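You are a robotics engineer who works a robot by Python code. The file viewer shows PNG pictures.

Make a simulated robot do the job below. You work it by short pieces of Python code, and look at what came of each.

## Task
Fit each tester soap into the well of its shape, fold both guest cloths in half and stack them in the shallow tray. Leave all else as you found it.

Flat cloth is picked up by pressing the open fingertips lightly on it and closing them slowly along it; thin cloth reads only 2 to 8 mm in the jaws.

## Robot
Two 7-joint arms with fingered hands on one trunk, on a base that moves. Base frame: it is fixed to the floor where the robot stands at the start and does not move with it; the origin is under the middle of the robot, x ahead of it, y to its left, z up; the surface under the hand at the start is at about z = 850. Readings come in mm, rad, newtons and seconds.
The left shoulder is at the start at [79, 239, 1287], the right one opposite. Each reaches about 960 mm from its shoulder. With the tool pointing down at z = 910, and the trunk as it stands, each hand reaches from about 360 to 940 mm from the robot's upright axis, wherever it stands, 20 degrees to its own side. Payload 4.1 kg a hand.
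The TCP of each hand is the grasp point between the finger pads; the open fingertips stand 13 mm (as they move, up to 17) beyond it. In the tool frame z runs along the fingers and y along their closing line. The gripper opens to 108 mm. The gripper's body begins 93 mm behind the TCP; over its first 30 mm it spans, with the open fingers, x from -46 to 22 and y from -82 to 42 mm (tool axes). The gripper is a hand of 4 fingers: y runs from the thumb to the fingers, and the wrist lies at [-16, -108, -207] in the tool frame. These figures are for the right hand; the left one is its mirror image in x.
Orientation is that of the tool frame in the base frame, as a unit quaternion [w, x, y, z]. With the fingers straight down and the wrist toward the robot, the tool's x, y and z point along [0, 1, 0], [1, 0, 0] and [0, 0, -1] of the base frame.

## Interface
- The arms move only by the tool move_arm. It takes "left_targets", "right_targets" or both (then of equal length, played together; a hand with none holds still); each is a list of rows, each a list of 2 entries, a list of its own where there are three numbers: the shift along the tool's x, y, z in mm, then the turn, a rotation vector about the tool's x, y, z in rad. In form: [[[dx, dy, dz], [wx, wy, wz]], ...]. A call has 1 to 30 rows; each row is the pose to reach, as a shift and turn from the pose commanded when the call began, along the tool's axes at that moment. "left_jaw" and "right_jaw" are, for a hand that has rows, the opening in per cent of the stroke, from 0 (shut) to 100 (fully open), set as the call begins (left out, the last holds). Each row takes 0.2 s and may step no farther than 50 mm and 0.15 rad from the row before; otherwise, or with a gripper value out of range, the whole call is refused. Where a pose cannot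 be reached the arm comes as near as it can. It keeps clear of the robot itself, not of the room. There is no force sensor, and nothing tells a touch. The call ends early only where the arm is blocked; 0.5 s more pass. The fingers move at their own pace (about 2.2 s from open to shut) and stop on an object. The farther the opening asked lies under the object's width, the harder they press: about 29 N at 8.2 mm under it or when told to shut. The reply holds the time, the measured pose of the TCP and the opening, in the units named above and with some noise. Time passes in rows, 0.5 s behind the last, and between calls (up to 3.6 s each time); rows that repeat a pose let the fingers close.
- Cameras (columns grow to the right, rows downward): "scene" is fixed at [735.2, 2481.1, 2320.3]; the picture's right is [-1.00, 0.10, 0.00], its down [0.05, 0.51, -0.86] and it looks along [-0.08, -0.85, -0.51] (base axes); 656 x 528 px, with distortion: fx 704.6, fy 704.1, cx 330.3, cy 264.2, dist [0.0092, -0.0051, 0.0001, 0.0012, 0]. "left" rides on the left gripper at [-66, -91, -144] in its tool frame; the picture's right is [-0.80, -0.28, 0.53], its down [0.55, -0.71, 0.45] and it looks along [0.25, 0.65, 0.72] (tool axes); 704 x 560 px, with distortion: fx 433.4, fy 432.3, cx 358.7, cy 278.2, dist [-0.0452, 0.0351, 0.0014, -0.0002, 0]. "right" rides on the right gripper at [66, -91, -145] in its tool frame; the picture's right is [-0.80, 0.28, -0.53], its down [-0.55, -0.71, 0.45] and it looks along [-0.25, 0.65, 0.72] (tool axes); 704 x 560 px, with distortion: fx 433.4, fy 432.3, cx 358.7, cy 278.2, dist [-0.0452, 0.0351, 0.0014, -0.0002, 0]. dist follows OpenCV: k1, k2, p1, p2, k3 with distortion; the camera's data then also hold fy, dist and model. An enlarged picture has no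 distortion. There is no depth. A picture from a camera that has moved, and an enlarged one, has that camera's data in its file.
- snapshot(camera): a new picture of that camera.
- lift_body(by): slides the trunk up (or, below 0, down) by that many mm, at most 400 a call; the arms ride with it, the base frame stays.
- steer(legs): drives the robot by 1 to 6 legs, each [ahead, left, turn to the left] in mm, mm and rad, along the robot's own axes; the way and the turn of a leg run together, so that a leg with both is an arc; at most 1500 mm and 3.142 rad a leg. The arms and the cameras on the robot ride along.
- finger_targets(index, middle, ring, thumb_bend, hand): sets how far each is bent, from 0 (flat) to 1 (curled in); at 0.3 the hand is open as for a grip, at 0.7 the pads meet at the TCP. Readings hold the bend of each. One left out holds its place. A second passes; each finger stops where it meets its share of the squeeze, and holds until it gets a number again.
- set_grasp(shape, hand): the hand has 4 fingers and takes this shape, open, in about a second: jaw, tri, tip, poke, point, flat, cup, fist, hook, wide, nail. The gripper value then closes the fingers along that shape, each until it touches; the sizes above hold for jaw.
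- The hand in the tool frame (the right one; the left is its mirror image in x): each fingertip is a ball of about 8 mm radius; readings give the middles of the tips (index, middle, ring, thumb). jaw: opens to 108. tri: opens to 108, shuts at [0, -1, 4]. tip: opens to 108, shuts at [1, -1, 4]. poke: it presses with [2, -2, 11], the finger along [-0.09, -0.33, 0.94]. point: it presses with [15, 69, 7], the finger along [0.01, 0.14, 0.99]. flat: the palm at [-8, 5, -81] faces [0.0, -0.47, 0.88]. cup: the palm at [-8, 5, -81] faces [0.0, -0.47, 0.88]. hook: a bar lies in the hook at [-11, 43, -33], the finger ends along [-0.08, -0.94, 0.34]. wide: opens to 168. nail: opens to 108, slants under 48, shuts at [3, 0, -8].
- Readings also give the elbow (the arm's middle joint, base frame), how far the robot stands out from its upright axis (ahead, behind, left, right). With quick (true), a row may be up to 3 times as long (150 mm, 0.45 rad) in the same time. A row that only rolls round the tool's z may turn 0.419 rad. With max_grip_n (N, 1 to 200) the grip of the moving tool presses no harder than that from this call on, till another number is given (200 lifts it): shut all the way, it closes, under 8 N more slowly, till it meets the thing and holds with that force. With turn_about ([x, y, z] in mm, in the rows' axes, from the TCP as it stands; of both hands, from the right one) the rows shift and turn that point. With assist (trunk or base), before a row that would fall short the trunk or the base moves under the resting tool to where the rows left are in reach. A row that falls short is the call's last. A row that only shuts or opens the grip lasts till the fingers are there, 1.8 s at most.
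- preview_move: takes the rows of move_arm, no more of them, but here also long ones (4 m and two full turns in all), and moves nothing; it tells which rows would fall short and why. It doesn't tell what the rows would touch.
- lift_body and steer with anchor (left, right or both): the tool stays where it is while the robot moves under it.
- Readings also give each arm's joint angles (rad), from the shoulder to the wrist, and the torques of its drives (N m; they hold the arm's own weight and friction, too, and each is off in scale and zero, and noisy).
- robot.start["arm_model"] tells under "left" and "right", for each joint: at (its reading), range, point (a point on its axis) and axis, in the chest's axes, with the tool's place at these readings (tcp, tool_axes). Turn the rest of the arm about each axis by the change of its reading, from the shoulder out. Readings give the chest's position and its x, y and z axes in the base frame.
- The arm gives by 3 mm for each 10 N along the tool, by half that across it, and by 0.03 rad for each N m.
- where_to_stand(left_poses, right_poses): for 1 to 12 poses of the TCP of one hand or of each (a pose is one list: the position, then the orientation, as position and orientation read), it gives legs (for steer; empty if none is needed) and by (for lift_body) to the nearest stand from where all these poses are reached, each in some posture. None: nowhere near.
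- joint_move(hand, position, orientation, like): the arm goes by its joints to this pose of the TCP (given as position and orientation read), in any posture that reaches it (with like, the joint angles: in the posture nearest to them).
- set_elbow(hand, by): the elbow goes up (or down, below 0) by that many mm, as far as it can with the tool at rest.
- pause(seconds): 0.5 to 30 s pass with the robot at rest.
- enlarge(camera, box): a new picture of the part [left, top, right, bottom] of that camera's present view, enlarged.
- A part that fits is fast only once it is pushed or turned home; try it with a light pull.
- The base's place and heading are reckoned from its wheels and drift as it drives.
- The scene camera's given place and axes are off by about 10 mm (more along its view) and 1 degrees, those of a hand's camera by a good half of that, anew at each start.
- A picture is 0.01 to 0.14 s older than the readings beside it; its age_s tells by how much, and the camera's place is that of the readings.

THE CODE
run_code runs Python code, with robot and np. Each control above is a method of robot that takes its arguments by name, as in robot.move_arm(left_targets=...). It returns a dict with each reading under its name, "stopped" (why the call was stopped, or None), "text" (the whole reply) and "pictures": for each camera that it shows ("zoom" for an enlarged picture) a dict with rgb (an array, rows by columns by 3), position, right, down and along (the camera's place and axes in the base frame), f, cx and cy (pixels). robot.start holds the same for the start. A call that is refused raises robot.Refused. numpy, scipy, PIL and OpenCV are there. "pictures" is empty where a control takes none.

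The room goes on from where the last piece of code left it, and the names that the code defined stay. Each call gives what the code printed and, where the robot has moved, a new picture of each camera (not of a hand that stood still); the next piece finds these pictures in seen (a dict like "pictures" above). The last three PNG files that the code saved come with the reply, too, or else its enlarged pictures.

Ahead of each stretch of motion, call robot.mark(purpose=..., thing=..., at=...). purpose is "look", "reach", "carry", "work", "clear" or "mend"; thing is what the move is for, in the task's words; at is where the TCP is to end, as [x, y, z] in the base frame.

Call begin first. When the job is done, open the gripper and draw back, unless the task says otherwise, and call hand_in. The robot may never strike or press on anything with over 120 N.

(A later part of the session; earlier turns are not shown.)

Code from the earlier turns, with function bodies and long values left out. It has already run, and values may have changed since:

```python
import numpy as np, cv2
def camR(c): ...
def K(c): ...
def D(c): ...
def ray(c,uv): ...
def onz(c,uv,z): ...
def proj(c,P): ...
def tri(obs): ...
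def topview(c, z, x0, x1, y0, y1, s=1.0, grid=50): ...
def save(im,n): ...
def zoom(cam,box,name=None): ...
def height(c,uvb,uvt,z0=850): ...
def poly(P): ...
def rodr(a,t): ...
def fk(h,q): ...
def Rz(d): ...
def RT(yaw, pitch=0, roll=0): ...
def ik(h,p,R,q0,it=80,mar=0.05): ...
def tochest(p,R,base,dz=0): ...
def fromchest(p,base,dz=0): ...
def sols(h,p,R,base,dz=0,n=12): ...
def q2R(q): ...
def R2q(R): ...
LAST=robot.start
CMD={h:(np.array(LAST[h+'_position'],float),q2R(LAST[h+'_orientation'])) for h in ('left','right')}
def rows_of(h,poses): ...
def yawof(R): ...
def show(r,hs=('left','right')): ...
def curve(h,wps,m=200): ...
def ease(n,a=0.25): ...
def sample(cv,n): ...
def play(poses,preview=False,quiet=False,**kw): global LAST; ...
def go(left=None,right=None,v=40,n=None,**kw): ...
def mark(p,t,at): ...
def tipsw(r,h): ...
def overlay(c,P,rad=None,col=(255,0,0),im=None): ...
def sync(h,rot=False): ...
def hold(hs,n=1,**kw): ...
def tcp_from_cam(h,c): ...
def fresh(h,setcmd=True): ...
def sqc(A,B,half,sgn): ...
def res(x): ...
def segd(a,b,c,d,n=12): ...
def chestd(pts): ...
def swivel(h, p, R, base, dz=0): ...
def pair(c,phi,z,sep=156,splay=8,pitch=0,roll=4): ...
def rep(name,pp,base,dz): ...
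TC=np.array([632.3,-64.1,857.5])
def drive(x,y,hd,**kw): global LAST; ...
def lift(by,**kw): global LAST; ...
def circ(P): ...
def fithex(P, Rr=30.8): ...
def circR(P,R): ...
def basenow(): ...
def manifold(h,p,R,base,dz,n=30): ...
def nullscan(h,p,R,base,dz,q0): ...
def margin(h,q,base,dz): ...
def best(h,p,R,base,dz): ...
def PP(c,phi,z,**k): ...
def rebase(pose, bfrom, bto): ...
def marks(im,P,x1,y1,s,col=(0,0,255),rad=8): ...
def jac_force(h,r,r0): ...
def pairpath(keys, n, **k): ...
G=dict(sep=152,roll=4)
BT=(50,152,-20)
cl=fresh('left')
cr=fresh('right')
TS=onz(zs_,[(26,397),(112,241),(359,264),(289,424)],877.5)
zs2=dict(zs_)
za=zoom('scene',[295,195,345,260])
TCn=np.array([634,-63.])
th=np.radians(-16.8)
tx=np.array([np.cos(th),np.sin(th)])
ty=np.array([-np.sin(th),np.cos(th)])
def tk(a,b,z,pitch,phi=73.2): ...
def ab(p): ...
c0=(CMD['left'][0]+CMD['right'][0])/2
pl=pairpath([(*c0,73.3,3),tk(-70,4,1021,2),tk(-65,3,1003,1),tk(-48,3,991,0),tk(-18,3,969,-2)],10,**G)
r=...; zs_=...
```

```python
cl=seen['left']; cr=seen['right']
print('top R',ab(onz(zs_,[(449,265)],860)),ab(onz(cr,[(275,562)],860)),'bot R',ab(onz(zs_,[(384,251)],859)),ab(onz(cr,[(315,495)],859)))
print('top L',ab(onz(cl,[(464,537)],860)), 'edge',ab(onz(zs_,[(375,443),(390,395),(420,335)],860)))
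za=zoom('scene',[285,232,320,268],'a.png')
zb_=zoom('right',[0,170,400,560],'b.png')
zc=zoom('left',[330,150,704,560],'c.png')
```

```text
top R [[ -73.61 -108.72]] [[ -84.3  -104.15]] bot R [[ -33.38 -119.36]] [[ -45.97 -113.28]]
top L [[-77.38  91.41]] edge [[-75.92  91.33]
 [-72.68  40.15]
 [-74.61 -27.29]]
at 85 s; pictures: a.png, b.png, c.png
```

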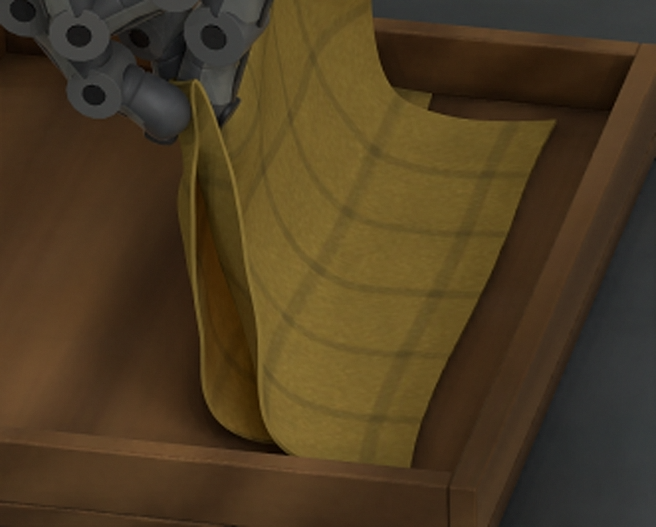

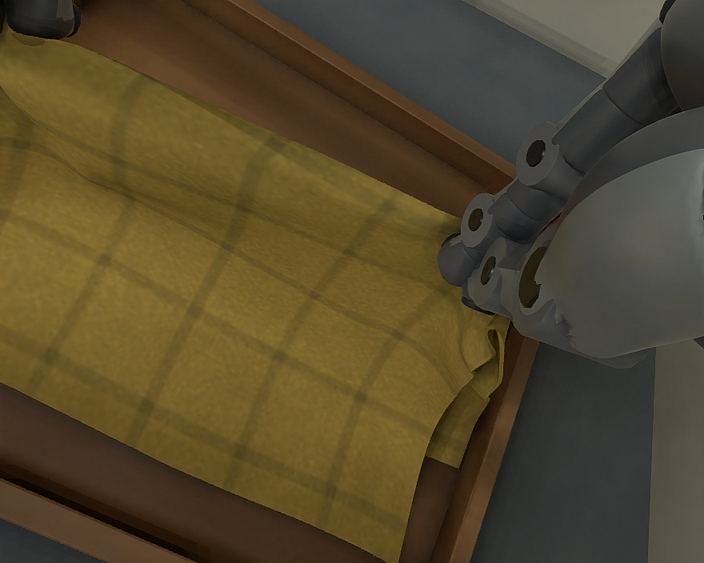

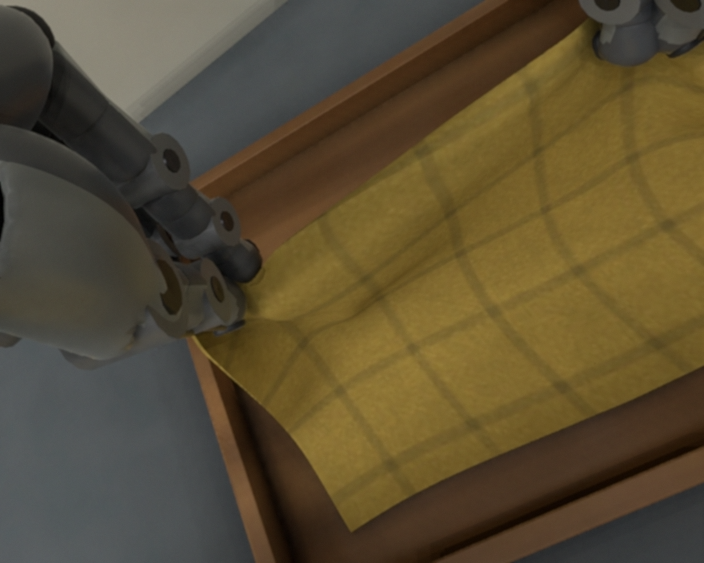

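```python
mark('mend','yellow guest cloth',(*tk(20,5,920,0)[:3],))
keys=[tk(-18,3,969,-2),tk(-38,5,1002,0),tk(-62,7,1032,2),tk(-100,8,1033,4),tk(-108,8,1006,4),tk(-86,8,993,2),tk(-55,8,977,0),tk(-25,8,954,-2),tk(15,8,922,-4)]
pl=pairpath(keys,24,**G)
r=play(pl,preview=True)
if 'every row is in reach' in r['text']:
    r=play(pl)
    zs_=zoom('scene',[262,205,342,275],'c.png')
```

```text
every row is in reach
left fingertips at the last pose, as now bent (base frame): [[674.0, -1.0, 916.0], [680.0, 21.0, 918.0], [682.0, 43.0, 990.0], [668.0, 12.0, 917.0]]
right fingertips at the last pose, as now bent (base frame): [[636.0, -124.0, 918.0], [625.0, -146.0, 923.0], [619.0, -166.0, 991.0], [631.0, -132.0, 920.0]]
t 90.7 stopped None base [54.9, 142.3, -0.338] chest [58.6, 145.2, 1420.4]
left [673.2, 12.6, 920.0] yaw -17.0 err [ 0.56 -0.48 -2.  ] rerr [ 0.01  0.32 -0.2 ] w 0.1 elbow [472.4, 392.3, 1144.4]
   q [0.614, 0.48, -1.072, 1.641, 0.237, -1.237, 1.285] tips [[-12.0, 5.0, 4.8], [9.8, 3.8, 1.9], [27.3, -4.2, -70.7], [-1.8, -5.3, 3.5]] tq [17.7, 4.0, 7.63, 6.91, -1.47, 0.21, 0.0]
right [630.0, -133.8, 922.4] yaw -16.8 err [ 1.29 -1.37  0.4 ] rerr [-0.05 -0.29  0.  ] w 0.0 elbow [203.4, -224.8, 1089.9]
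   q [0.443, 0.262, -0.724, 1.588, 0.11, -1.272, 0.859] tips [[12.3, 3.9, 5.0], [-11.5, -1.6, -2.6], [-28.6, -4.9, -71.9], [2.5, 2.3, 2.5]] tq [15.43, 0.58, 5.84, 8.19, -1.36, 0.47, 0.21]
at 91 s; pictures: scene, right, left, c.png
```

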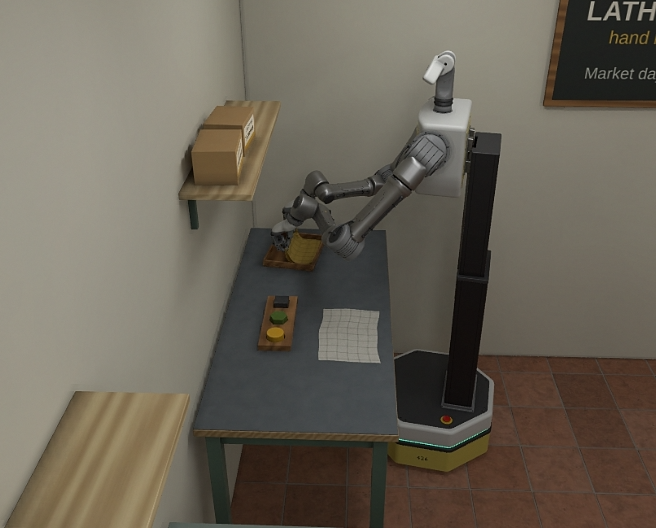

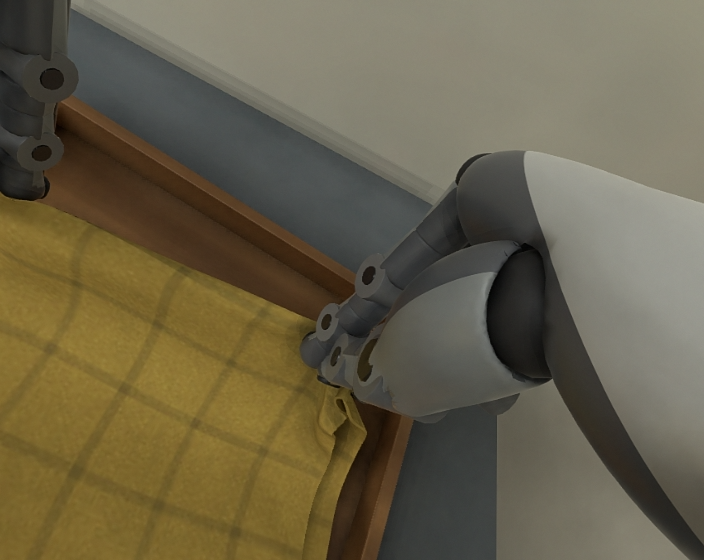

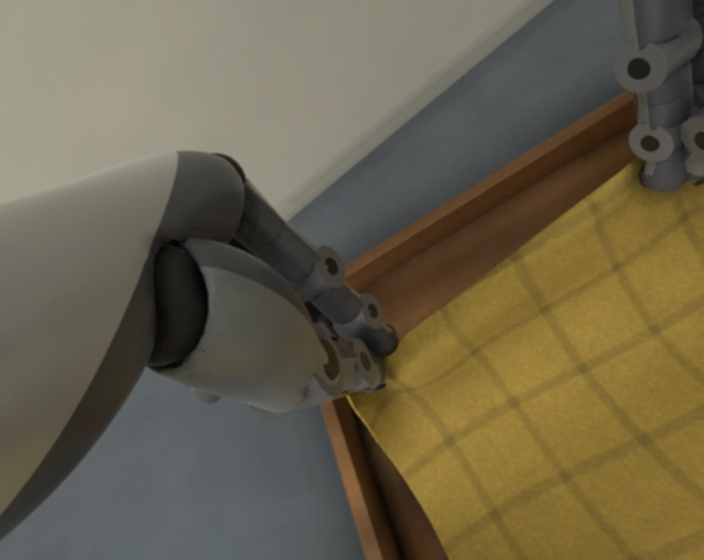

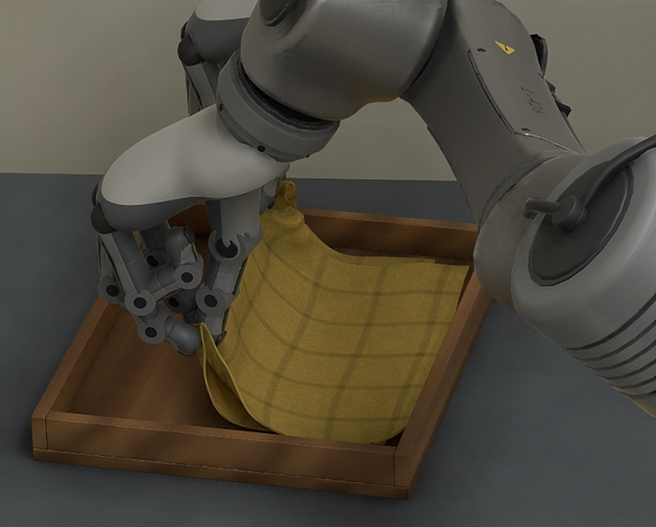

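```python
mark('carry','yellow guest cloth',(*tk(62,8,885,0)[:3],))
pl=pairpath([tk(15,8,922,-4),tk(40,8,901,-6),tk(62,8,885,-8)],5,**G)
r=play(pl)
zs_=zoom('scene',[262,215,332,275],'c.png')
```

```text
t 92.2 stopped None base [54.9, 142.3, -0.338] chest [59.8, 144.5, 1419.9]
left [717.0, -1.1, 883.1] yaw -16.9 err [-0.63 -0.59 -1.9 ] rerr [-0.31 -0.01 -0.02] w 0.1 elbow [484.7, 347.0, 1156.0]
   q [0.698, 0.407, -1.079, 1.363, 0.368, -1.098, 1.203] tips [[-12.0, 5.0, 4.8], [9.8, 3.8, 1.9], [27.3, -4.2, -70.7], [-1.8, -5.3, 3.5]] tq [19.59, 4.85, 7.41, 5.8, -1.39, 0.13, -0.01]
right [672.9, -147.5, 885.5] yaw -16.6 err [-0.8  -1.48  0.5 ] rerr [-0.2  -0.25  0.2 ] w 0.0 elbow [252.8, -216.0, 1111.9]
   q [0.562, 0.211, -0.716, 1.297, 0.215, -1.154, 0.803] tips [[12.3, 3.9, 5.0], [-11.5, -1.6, -2.6], [-28.6, -4.9, -71.9], [2.5, 2.3, 2.5]] tq [17.91, 2.37, 5.77, 8.03, -1.37, 0.37, 0.18]
at 92 s; pictures: scene, right, left, c.png
```

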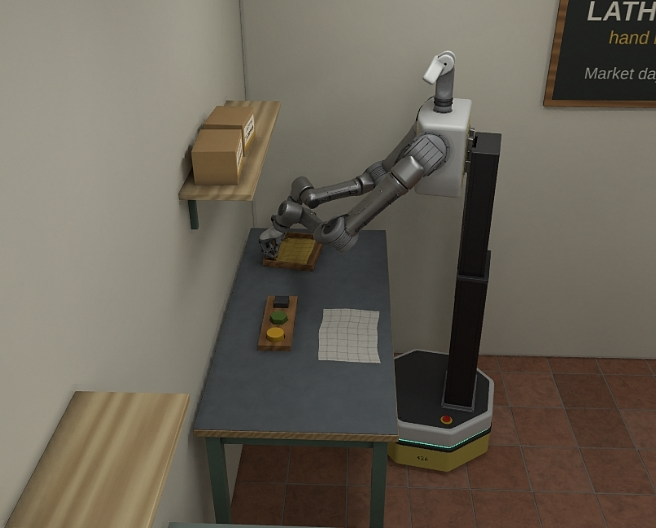

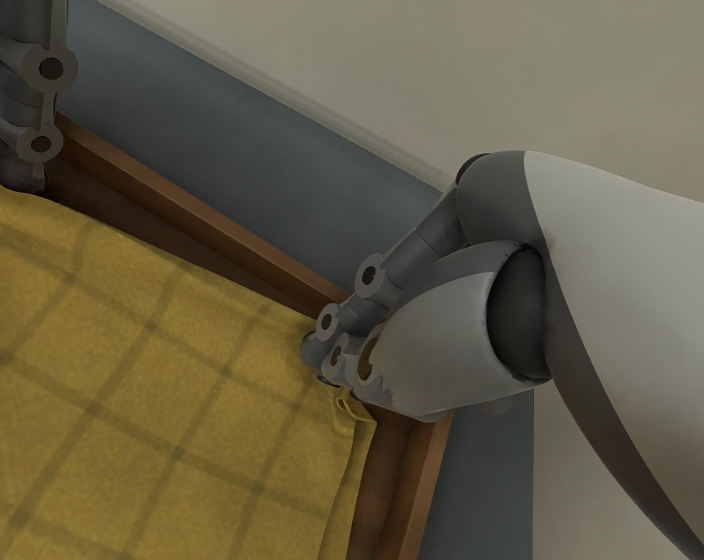

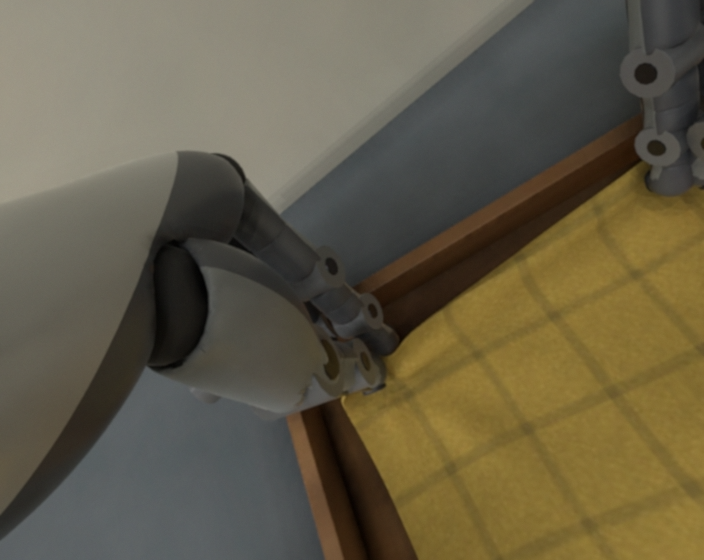

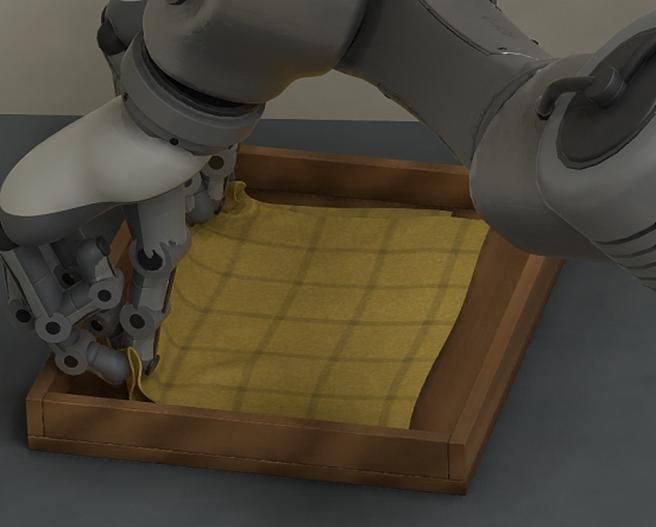

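```python
print(ab(onz(zs_,[(490,221),(452,210),(408,428)],860)))
mark('clear','yellow guest cloth',(*tk(55,8,935,0)[:3],))
r=hold(['left','right'],1,left_jaw=24,right_jaw=24)
pl=pairpath([tk(62,8,885,-8),tk(61,8,905,-6),tk(55,8,935,-2)],4,**G)
r=play(pl)
zs_=zoom('scene',[262,215,332,275],'c.png')
```

```text
[[ -62.56 -106.82]
 [ -42.   -114.02]
 [ -67.31   92.2 ]]
t 93.6 stopped None base [54.8, 142.4, -0.338] chest [57.0, 146.4, 1420.4]
left [714.9, -0.9, 887.0] yaw -16.8 err [-2.73 -0.39  2.  ] rerr [-0.26 -0.27 -0.02] w 27.4 elbow [484.7, 347.0, 1156.0]
   q [0.698, 0.405, -1.079, 1.363, 0.363, -1.098, 1.204] tips [[-10.0, 21.2, 4.4], [9.5, 18.6, 3.8], [26.9, -8.2, -59.7], [1.4, -22.4, 3.0]] tq [20.1, 4.48, 7.23, 3.88, -1.42, 0.48, 0.01]
right [671.0, -148.5, 887.5] yaw -16.9 err [-2.7  -2.48  2.5 ] rerr [-0.33 -0.47 -0.06] w 28.0 elbow [249.9, -215.4, 1115.9]
   q [0.562, 0.211, -0.716, 1.295, 0.211, -1.152, 0.805] tips [[8.6, 20.7, 4.0], [-8.7, 20.3, 4.0], [-26.4, -8.3, -60.1], [-1.2, -22.5, 3.4]] tq [17.74, 1.27, 5.46, 7.0, -1.25, 0.65, 0.21]
t 94.9 stopped None base [55.0, 142.3, -0.338] chest [60.4, 144.4, 1419.1]
left [710.8, 1.4, 933.8] yaw -16.7 err [-0.13 -0.12 -1.2 ] rerr [-0.28  0.16  0.13] w 27.5 elbow [486.8, 375.4, 1157.5]
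   q [0.667, 0.461, -1.051, 1.56, 0.246, -1.194, 1.265] tips [[-10.0, 21.2, 4.4], [8.8, 20.8, 3.9], [26.9, -8.2, -59.7], [0.8, -21.0, 2.5]] tq [20.18, 3.36, 7.82, 6.06, -1.3, 0.52, -0.06]
right [664.7, -145.7, 934.5] yaw -17.0 err [-2.3  -1.71 -0.5 ] rerr [-0.    0.24 -0.21] w 26.9 elbow [228.7, -226.4, 1105.6]
   q [0.517, 0.255, -0.712, 1.499, 0.134, -1.225, 0.85] tips [[8.6, 20.7, 4.0], [-9.9, 20.4, 4.6], [-26.4, -8.3, -60.1], [-1.2, -22.5, 3.4]] tq [17.43, 0.85, 6.0, 8.49, -1.05, 0.39, 0.13]
at 95 s; pictures: scene, right, left, c.png
```

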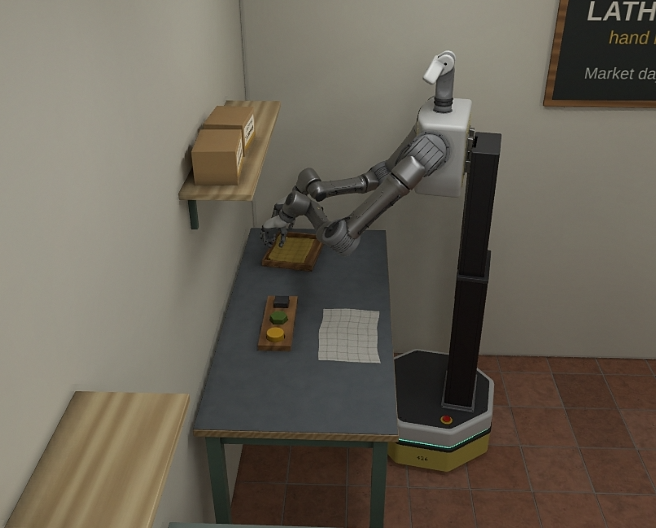

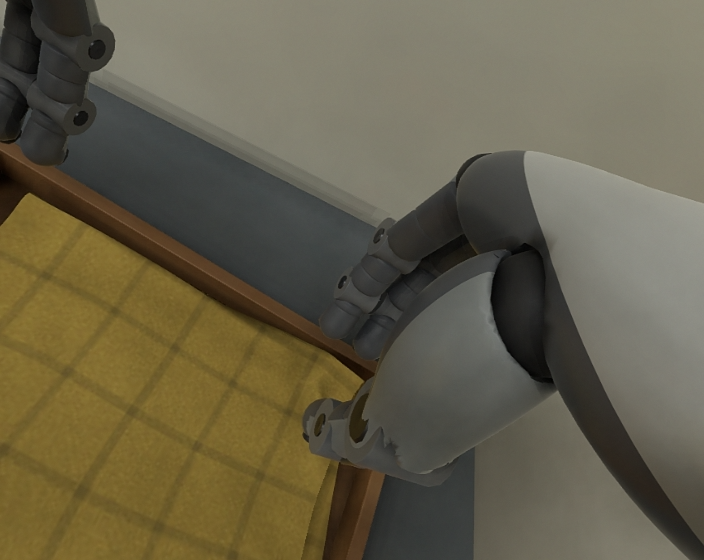

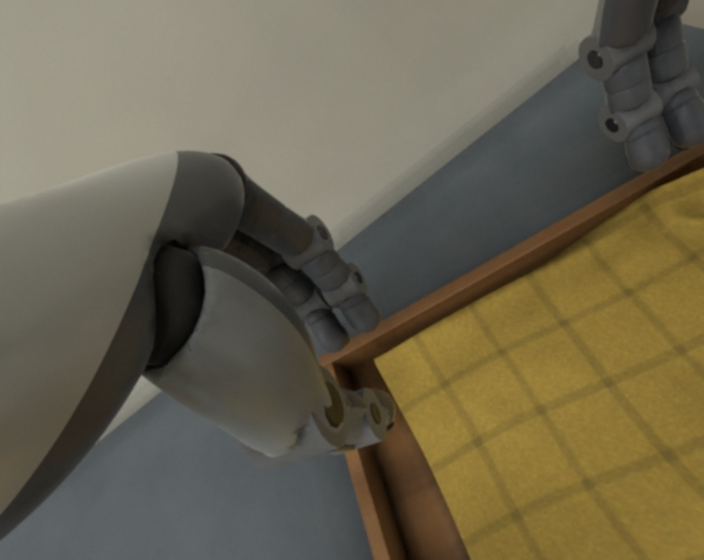

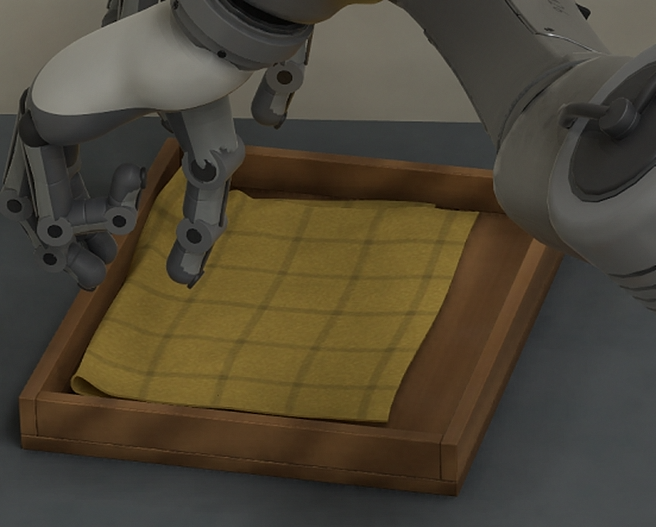

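```python
fresh('left'); fresh('right')
B=basenow(); BW=(B[0],B[1],42)
WC=(485,519)
pre={h:rebase(v,BW,B) for h,v in PP(WC,171,935,**G).items()}; print({h:v[0] for h,v in pre.items()})
c0=(CMD['left'][0]+CMD['right'][0])/2; c1=(pre['left'][0]+pre['right'][0])/2; ph1=171-42+B[2]
pl=pairpath([(*c0,73.2,-2),(*((c0+c1)/2+[0,0,10]),(73.2+ph1)/2,0),(*c1,ph1,1)],8,**G)
seq=[PP(WC,171,862,**G),PP(WC,171,970,pitch=3,**G),PP((WC[0]-3,WC[1]-3),158,1030,pitch=5,**G),PP((WC[0]-30,WC[1]-25),135,1050,pitch=3,**G)]
r=play({h:pl[h]+[rebase(s[h],BW,B) for s in seq] for h in pl},preview=True)
if 'every row is in reach' in r['text']:
    mark('reach','white guest cloth',PP(WC,171,863,**G)['right'][0])
    r=play(pl,left_jaw=39,right_jaw=39)
    r=drive(*BW)
    zt=zoom('scene',[258,222,333,282],'a.png')
```

```text
left now [710.8    0.31 934.33] yaw -16.7 vs cmd [-0.13 -1.21 -0.67]
right now [ 664.11 -145.27  934.53] yaw -17.0 vs cmd [-2.89 -1.28 -0.47]
{'left': array([566.15,  16.99, 935.  ]), 'right': array([ 617.23, -126.17,  935.  ])}
every row is in reach
left fingertips at the last pose, as now bent (base frame): [[595.0, 18.0, 1048.0], [601.0, 36.0, 1046.0], [576.0, 67.0, 1107.0], [558.0, 40.0, 1046.0]]
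right fingertips at the last pose, as now bent (base frame): [[560.0, -111.0, 1048.0], [555.0, -128.0, 1047.0], [518.0, -140.0, 1108.0], [516.0, -108.0, 1046.0]]
t 97.0 stopped None base [54.9, 142.3, -0.338] chest [59.0, 143.9, 1419.8]
left [567.2, 18.1, 933.4] yaw 19.3 err [ 1.05  1.11 -1.6 ] rerr [-0.19 -0.08 -0.29] w 41.3 elbow [389.7, 336.5, 1083.0]
   q [0.431, 0.243, -1.093, 1.761, -0.18, -1.834, 1.812] tips [[-10.4, 28.8, 4.1], [8.2, 27.9, 4.3], [26.9, -8.2, -59.7], [1.6, -28.9, 2.7]] tq [14.47, -1.76, 5.05, 7.52, -1.42, -0.04, -0.06]
right [620.8, -126.9, 933.1] yaw 19.7 err [ 3.57 -0.73 -1.9 ] rerr [-0.15  0.03  0.06] w 40.5 elbow [201.5, -304.9, 1126.5]
   q [0.513, 0.482, -0.822, 1.684, 0.579, -0.995, 0.3] tips [[8.7, 29.0, 3.6], [-8.9, 29.1, 3.9], [-26.4, -8.3, -60.1], [-2.0, -28.4, 2.8]] tq [17.07, 4.35, 7.95, 7.22, -0.81, 0.61, 0.16]
leg [ 0.1  -0.02] 1.0710382858376184
t 99.9 stopped None base [51.9, 145.6, 0.741] chest [57.0, 150.1, 1421.1]
left [411.0, 537.1, 934.4] yaw 80.8 err [0. 0. 0.] rerr [-0.24 -0.27 -0.62] w 41.3 elbow [44.2, 531.7, 1081.8]
   q [0.433, 0.244, -1.093, 1.761, -0.178, -1.834, 1.812] tips [[-10.4, 28.8, 4.1], [8.2, 27.9, 4.3], [26.9, -8.2, -59.7], [1.6, -28.9, 2.7]] tq [14.31, -2.06, 4.83, 7.42, -1.52, 0.06, -0.02]
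right [564.7, 517.0, 933.9] yaw 81.4 err [0. 0. 0.] rerr [-0.17 -0.24 -0.09] w 40.5 elbow [520.0, 59.5, 1130.4]
   q [0.513, 0.482, -0.824, 1.684, 0.579, -0.997, 0.302] tips [[8.7, 29.0, 3.6], [-8.9, 29.1, 3.9], [-26.4, -8.3, -60.1], [-2.0, -28.4, 2.8]] tq [16.03, 4.73, 8.25, 7.54, -0.87, 0.73, 0.15]
at 100 s; pictures: scene, right, left, a.png
```

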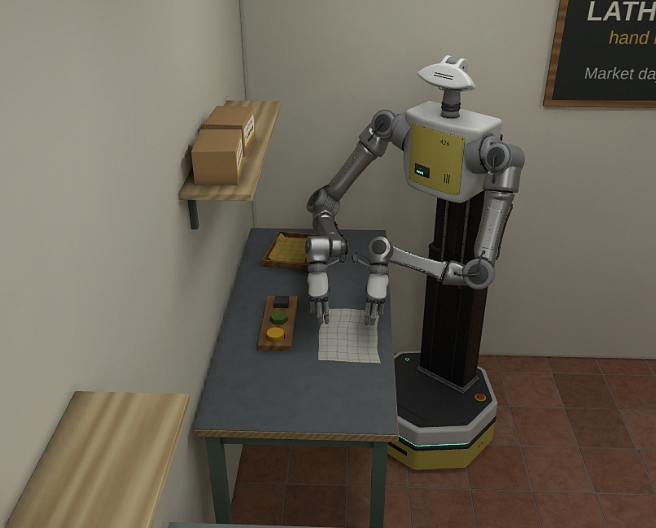

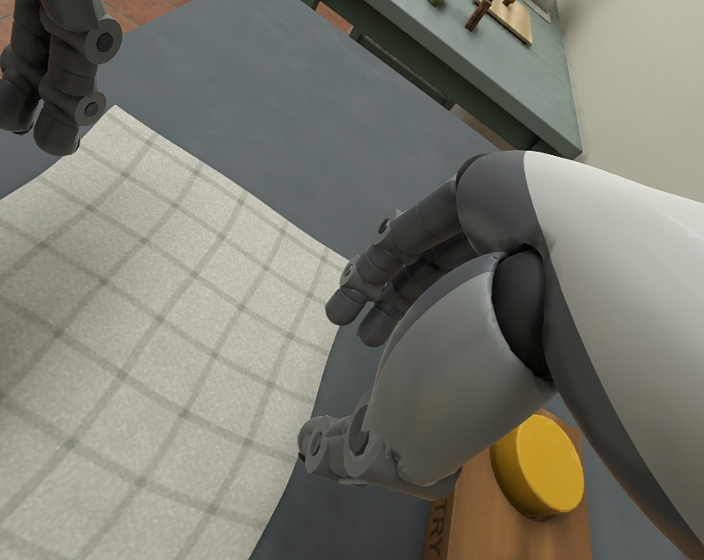

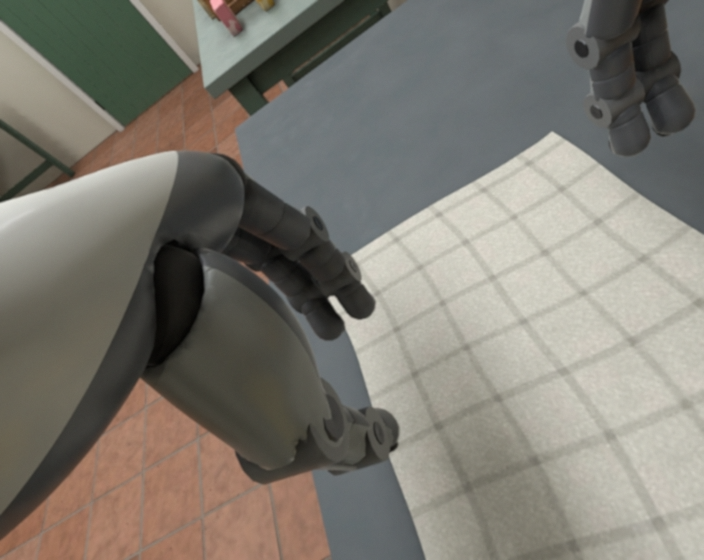

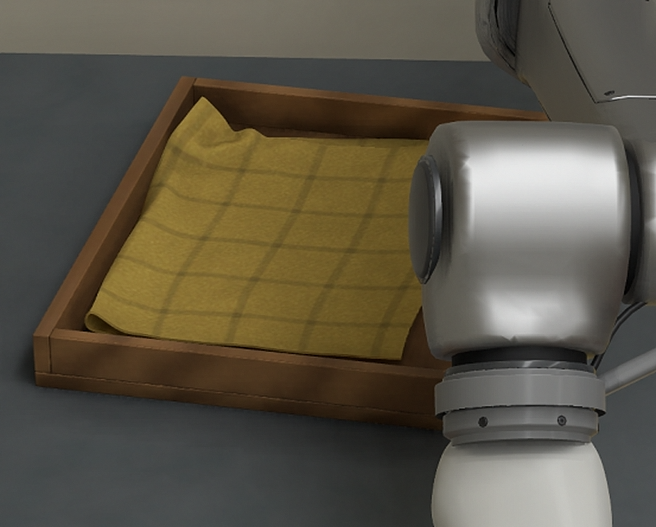

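```python
cl=fresh('left'); cr=fresh('right')
TT=np.r_[tipsw(LAST,'left')[[0,1,3]],tipsw(LAST,'right')[[0,1,3]]]; print(TT)
a=marks(topview(cl,852,330,650,380,720,1.8),TT,650,720,1.8); b=marks(topview(cr,852,330,650,380,720,1.8),TT,650,720,1.8)
save(np.concatenate([a,b],1),'a.png')
zs_=zoom('scene',[305,295,395,367]); save(overlay(zs_,TT,8),'b.png')
zt2=zoom('scene',[266,226,302,254],'c.png')
print('tray',onz(zt,[(33,335),(182,76)],877.5))
```

```text
left now [409.89 536.52 934.79] yaw 80.9 vs cmd [-1.11 -0.58  0.39]
right now [563.74 515.19 935.13] yaw 81.3 vs cmd [-0.96 -1.81  1.23]
[[426.13 563.88 931.5 ]
 [407.7  565.96 929.89]
 [405.03 508.83 931.18]
 [560.24 547.05 931.31]
 [577.61 544.54 929.87]
 [562.24 488.7  930.55]]
tray [[ 773.36   29.    877.5 ]
 [ 696.59 -215.99  877.5 ]]
at 100 s; pictures: a.png, b.png, c.png
```

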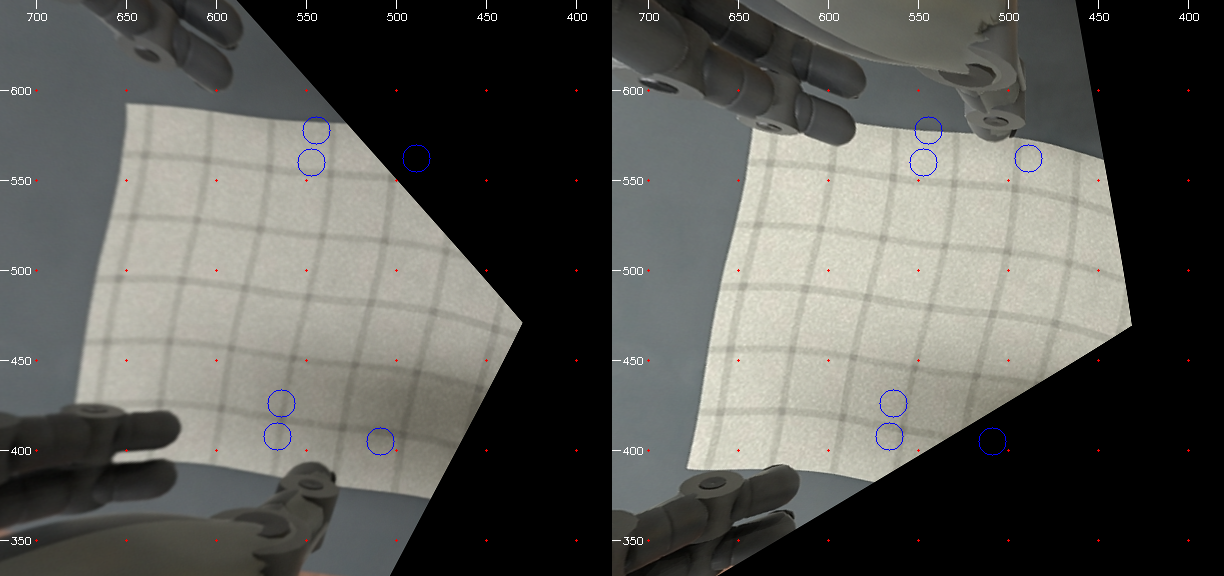

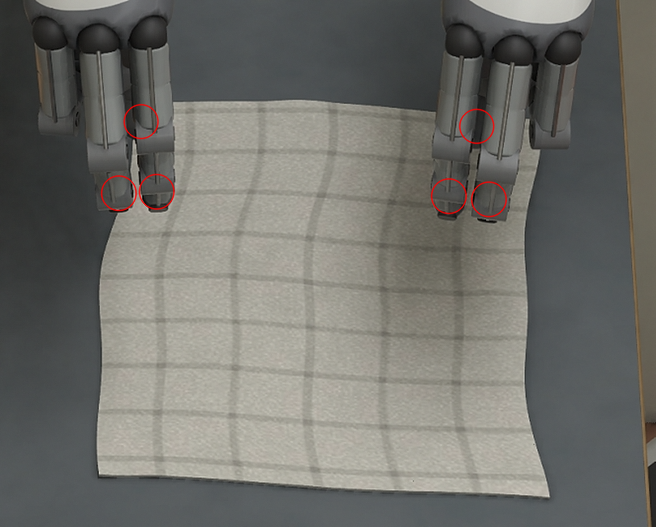

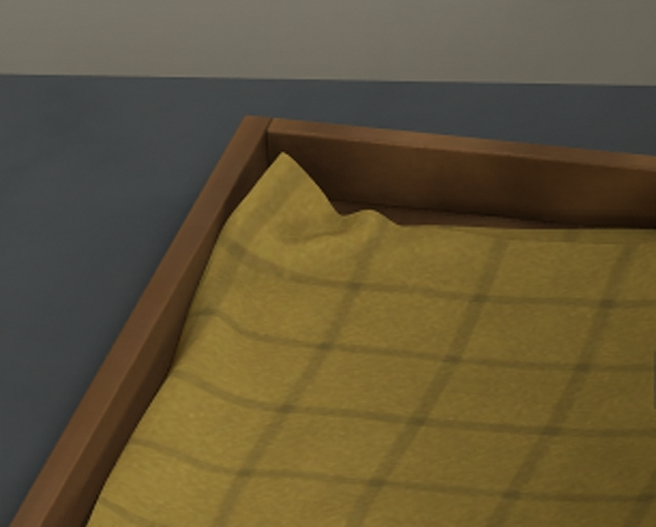

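```python
r0=LAST; WC=(481.5,515)
ps=[PP(WC,170.5,z,**G) for z in (918,897,880,870,864.5,861)]
r=play({h:[p[h] for p in ps] for h in ('left','right')})
for h in ('left','right'): print(h,jac_force(h,r,r0))
cl=fresh('left',False); cr=fresh('right',False)
za=zoom('left',[280,250,480,510],'a.png'); zb_=zoom('right',[230,250,430,510],'b.png'); zs_=zoom('scene',[310,300,390,364],'c.png')
```

```text
t 101.6 stopped None base [51.9, 145.6, 0.741] chest [56.0, 147.5, 1420.5]
left [408.0, 528.9, 864.0] yaw 79.8 err [1.46 1.36 3.  ] rerr [-0.31 -0.14 -0.7 ] w 42.0 elbow [32.5, 514.7, 1073.1]
   q [0.387, 0.23, -1.152, 1.585, -0.213, -1.653, 1.885] tips [[-10.4, 28.8, 4.1], [8.2, 27.9, 4.3], [26.9, -8.2, -59.7], [1.6, -28.9, 2.7]] tq [11.46, -0.93, 3.78, 6.34, -0.59, 0.1, -0.07]
right [555.6, 502.2, 863.9] yaw 80.2 err [-0.86 -0.26  2.9 ] rerr [-0.21 -0.22 -0.29] w 41.0 elbow [489.0, 57.7, 1109.0]
   q [0.443, 0.429, -0.853, 1.538, 0.517, -0.85, 0.264] tips [[8.7, 29.0, 3.6], [-8.7, 27.1, 4.5], [-26.4, -8.3, -60.1], [-2.3, -29.7, 3.7]] tq [13.82, 2.71, 4.89, 5.79, -0.41, 0.35, 0.16]
left (array([-2.85,  1.13, -1.05, -1.08,  0.93,  0.04, -0.05]), array([ 1.98, -0.98,  3.86]), array([ 0.43, -0.13,  0.16,  0.29, -0.17, -0.01,  0.01]))
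right (array([-2.21, -2.02, -3.36, -1.75,  0.46, -0.38,  0.01]), array([-2.45, -4.58,  9.08]), array([ 0.52, -0.08,  0.28,  0.36, -0.06,  0.12,  0.01]))
left now [408.73 528.41 863.88] yaw 79.8 vs cmd [2.19 0.87 2.88]
right now [556.5  502.55 863.38] yaw 80.2 vs cmd [0.04 0.09 2.38]
at 102 s; pictures: scene, right, left, a.png, b.png, c.png
```

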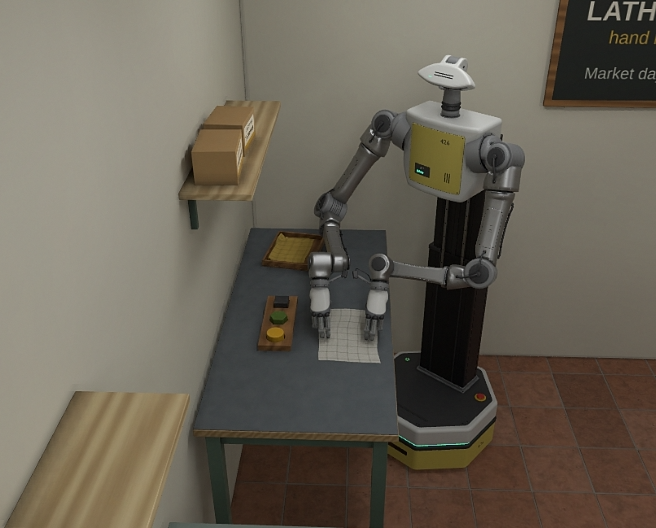

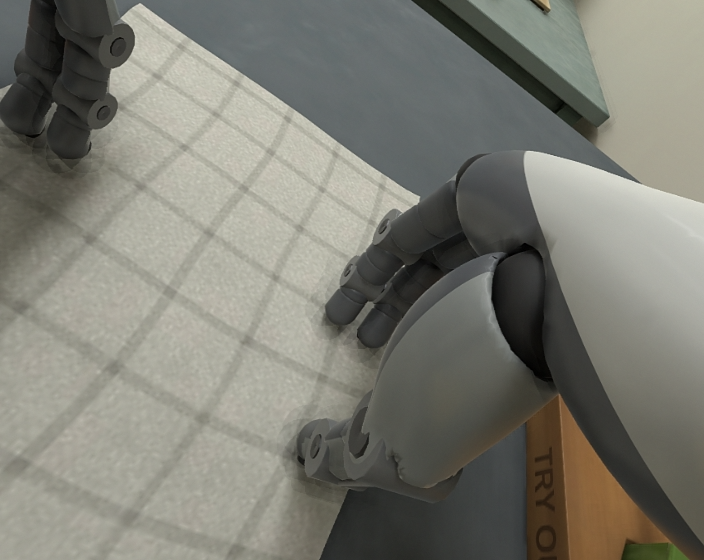

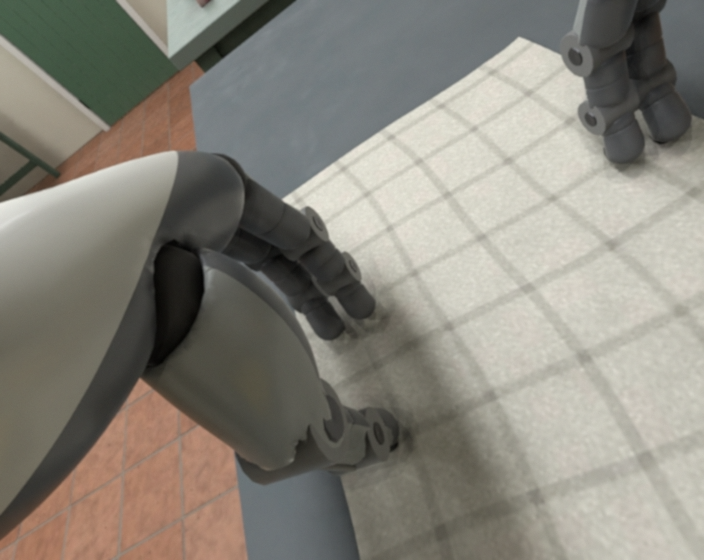

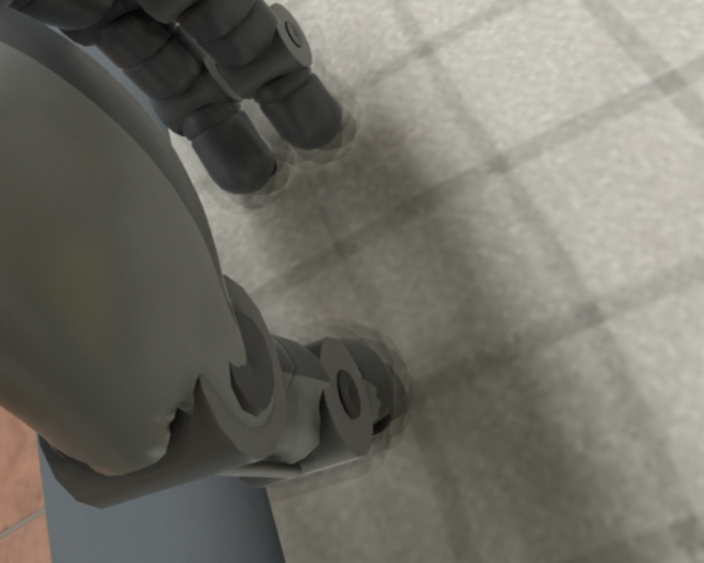

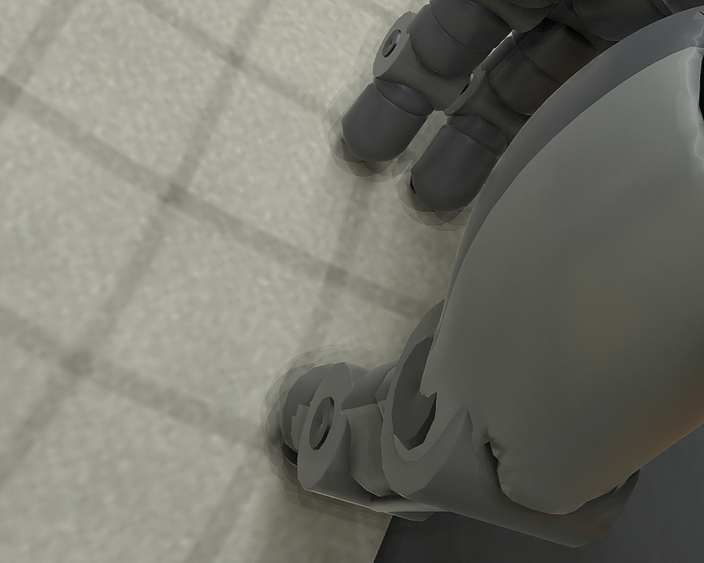

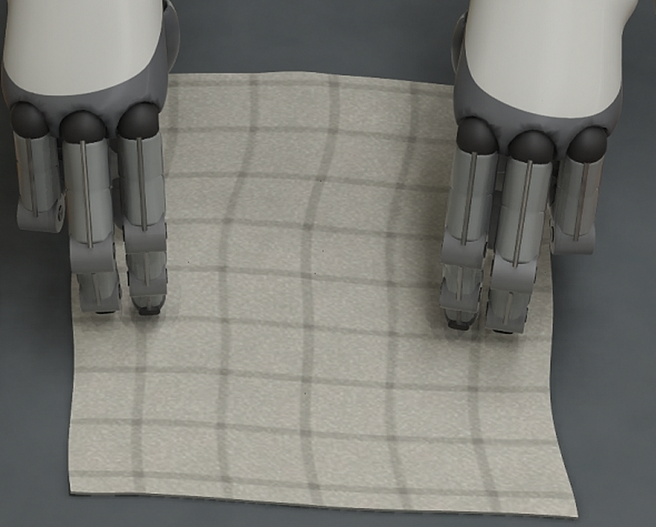

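```python
mark('work','white guest cloth',CMD['right'][0])
r=hold(['left','right'],1,left_jaw=0,right_jaw=0,max_grip_n=20)
for h in ('left','right'): print(h,jac_force(h,r,r0))
za=zoom('left',[270,230,500,450],'a.png'); zb_=zoom('right',[220,230,450,450],'b.png'); zs_=zoom('scene',[310,300,390,364],'c.png')
```

```text
t 102.3 stopped None base [51.9, 145.5, 0.741] chest [57.5, 146.9, 1420.3]
left [408.7, 527.7, 862.6] yaw 79.6 err [2.16 0.16 1.6 ] rerr [-0.3  -0.14 -0.93] w 32.4 elbow [32.5, 514.7, 1073.1]
   q [0.387, 0.23, -1.15, 1.587, -0.209, -1.653, 1.881] tips [[-9.6, 21.5, 3.7], [9.1, 21.8, 4.2], [26.9, -8.2, -59.7], [1.7, -28.4, 3.3]] tq [11.67, -0.18, 4.23, 5.3, -0.67, 0.2, 0.01]
right [555.5, 502.0, 864.0] yaw 80.2 err [-0.96 -0.46  3.  ] rerr [-0.31 -0.09 -0.28] w 35.5 elbow [493.0, 55.9, 1108.2]
   q [0.447, 0.429, -0.855, 1.536, 0.518, -0.852, 0.264] tips [[8.7, 20.6, 4.0], [-9.8, 22.9, 3.9], [-26.4, -8.3, -60.1], [-2.5, -30.2, 3.4]] tq [13.89, 2.51, 5.54, 6.1, -0.44, 0.19, 0.1]
left (array([-2.64,  1.88, -0.6 , -2.12,  0.85,  0.14,  0.03]), array([-0.86, -1.13,  6.56]), array([ 0.43, -0.13,  0.16,  0.29, -0.17, -0.01,  0.01]))
right (array([-2.14, -2.22, -2.71, -1.44,  0.43, -0.54, -0.05]), array([-1.93, -4.29,  7.92]), array([ 0.52, -0.08,  0.28,  0.36, -0.06,  0.11,  0.01]))
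at 103 s; pictures: scene, right, left, a.png, b.png, c.png
```

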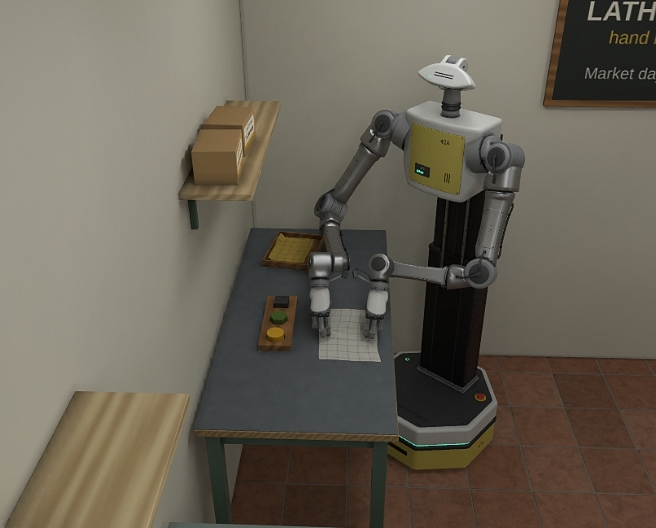

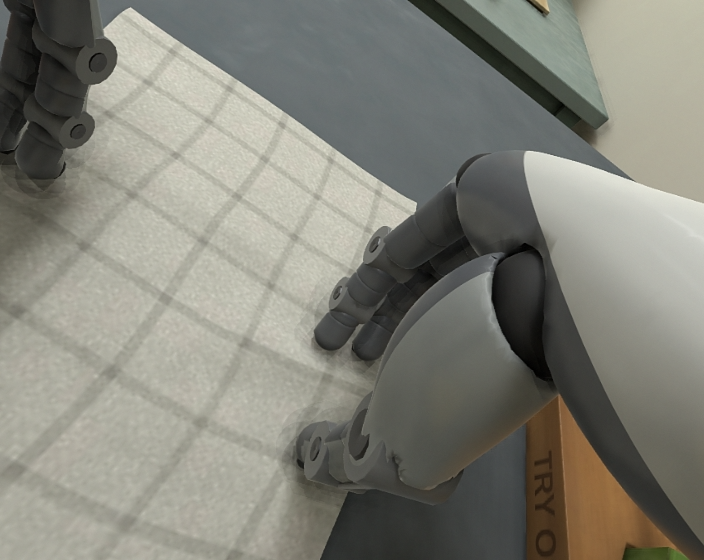

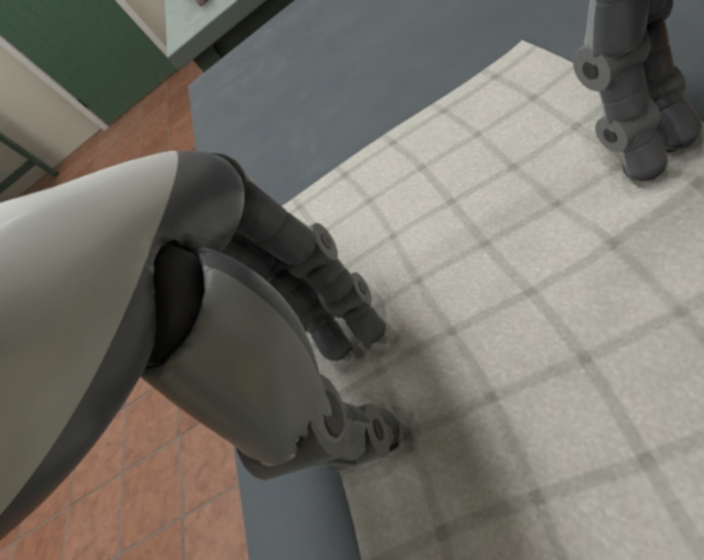

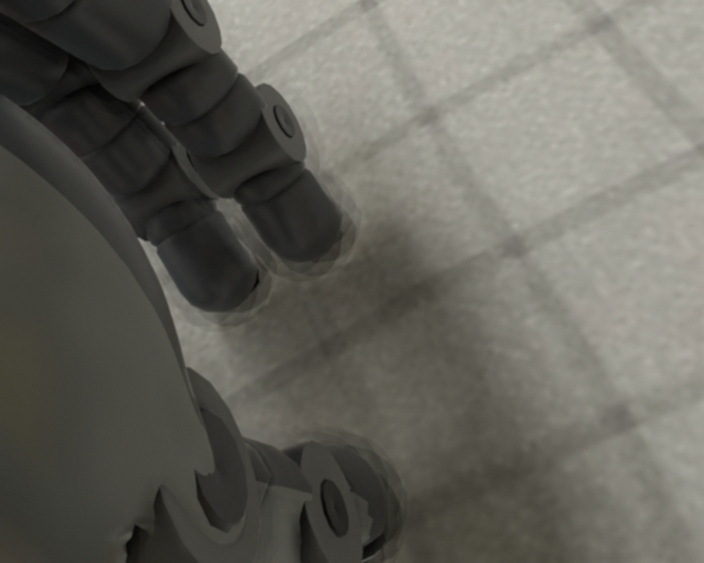

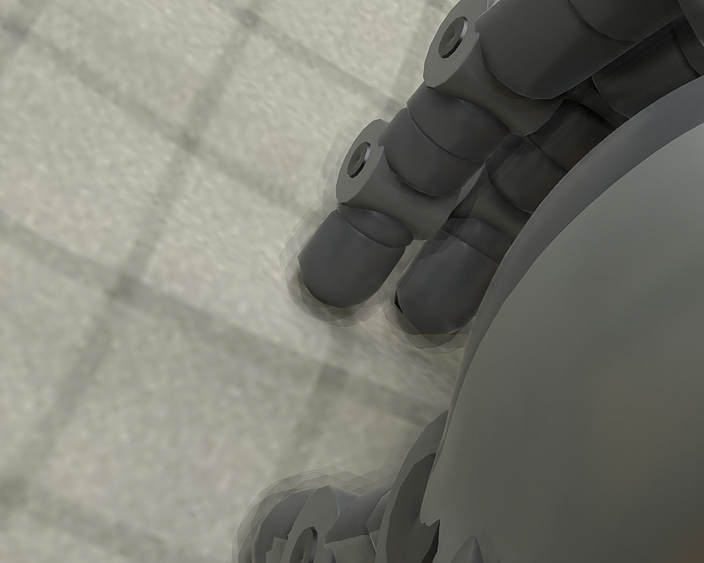

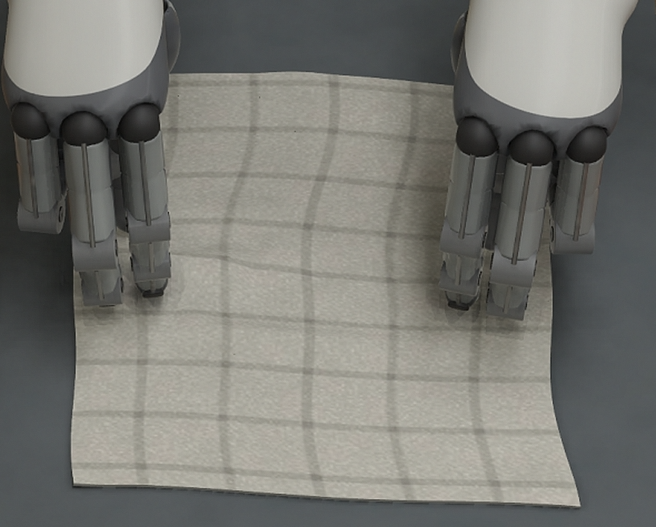

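```python
za=zoom('left',[270,230,500,450],'a.png'); zb_=zoom('right',[220,230,450,450],'b.png'); zs_=zoom('scene',[310,300,390,364],'c.png')
```

```text
at 103 s; pictures: a.png, b.png, c.png
```

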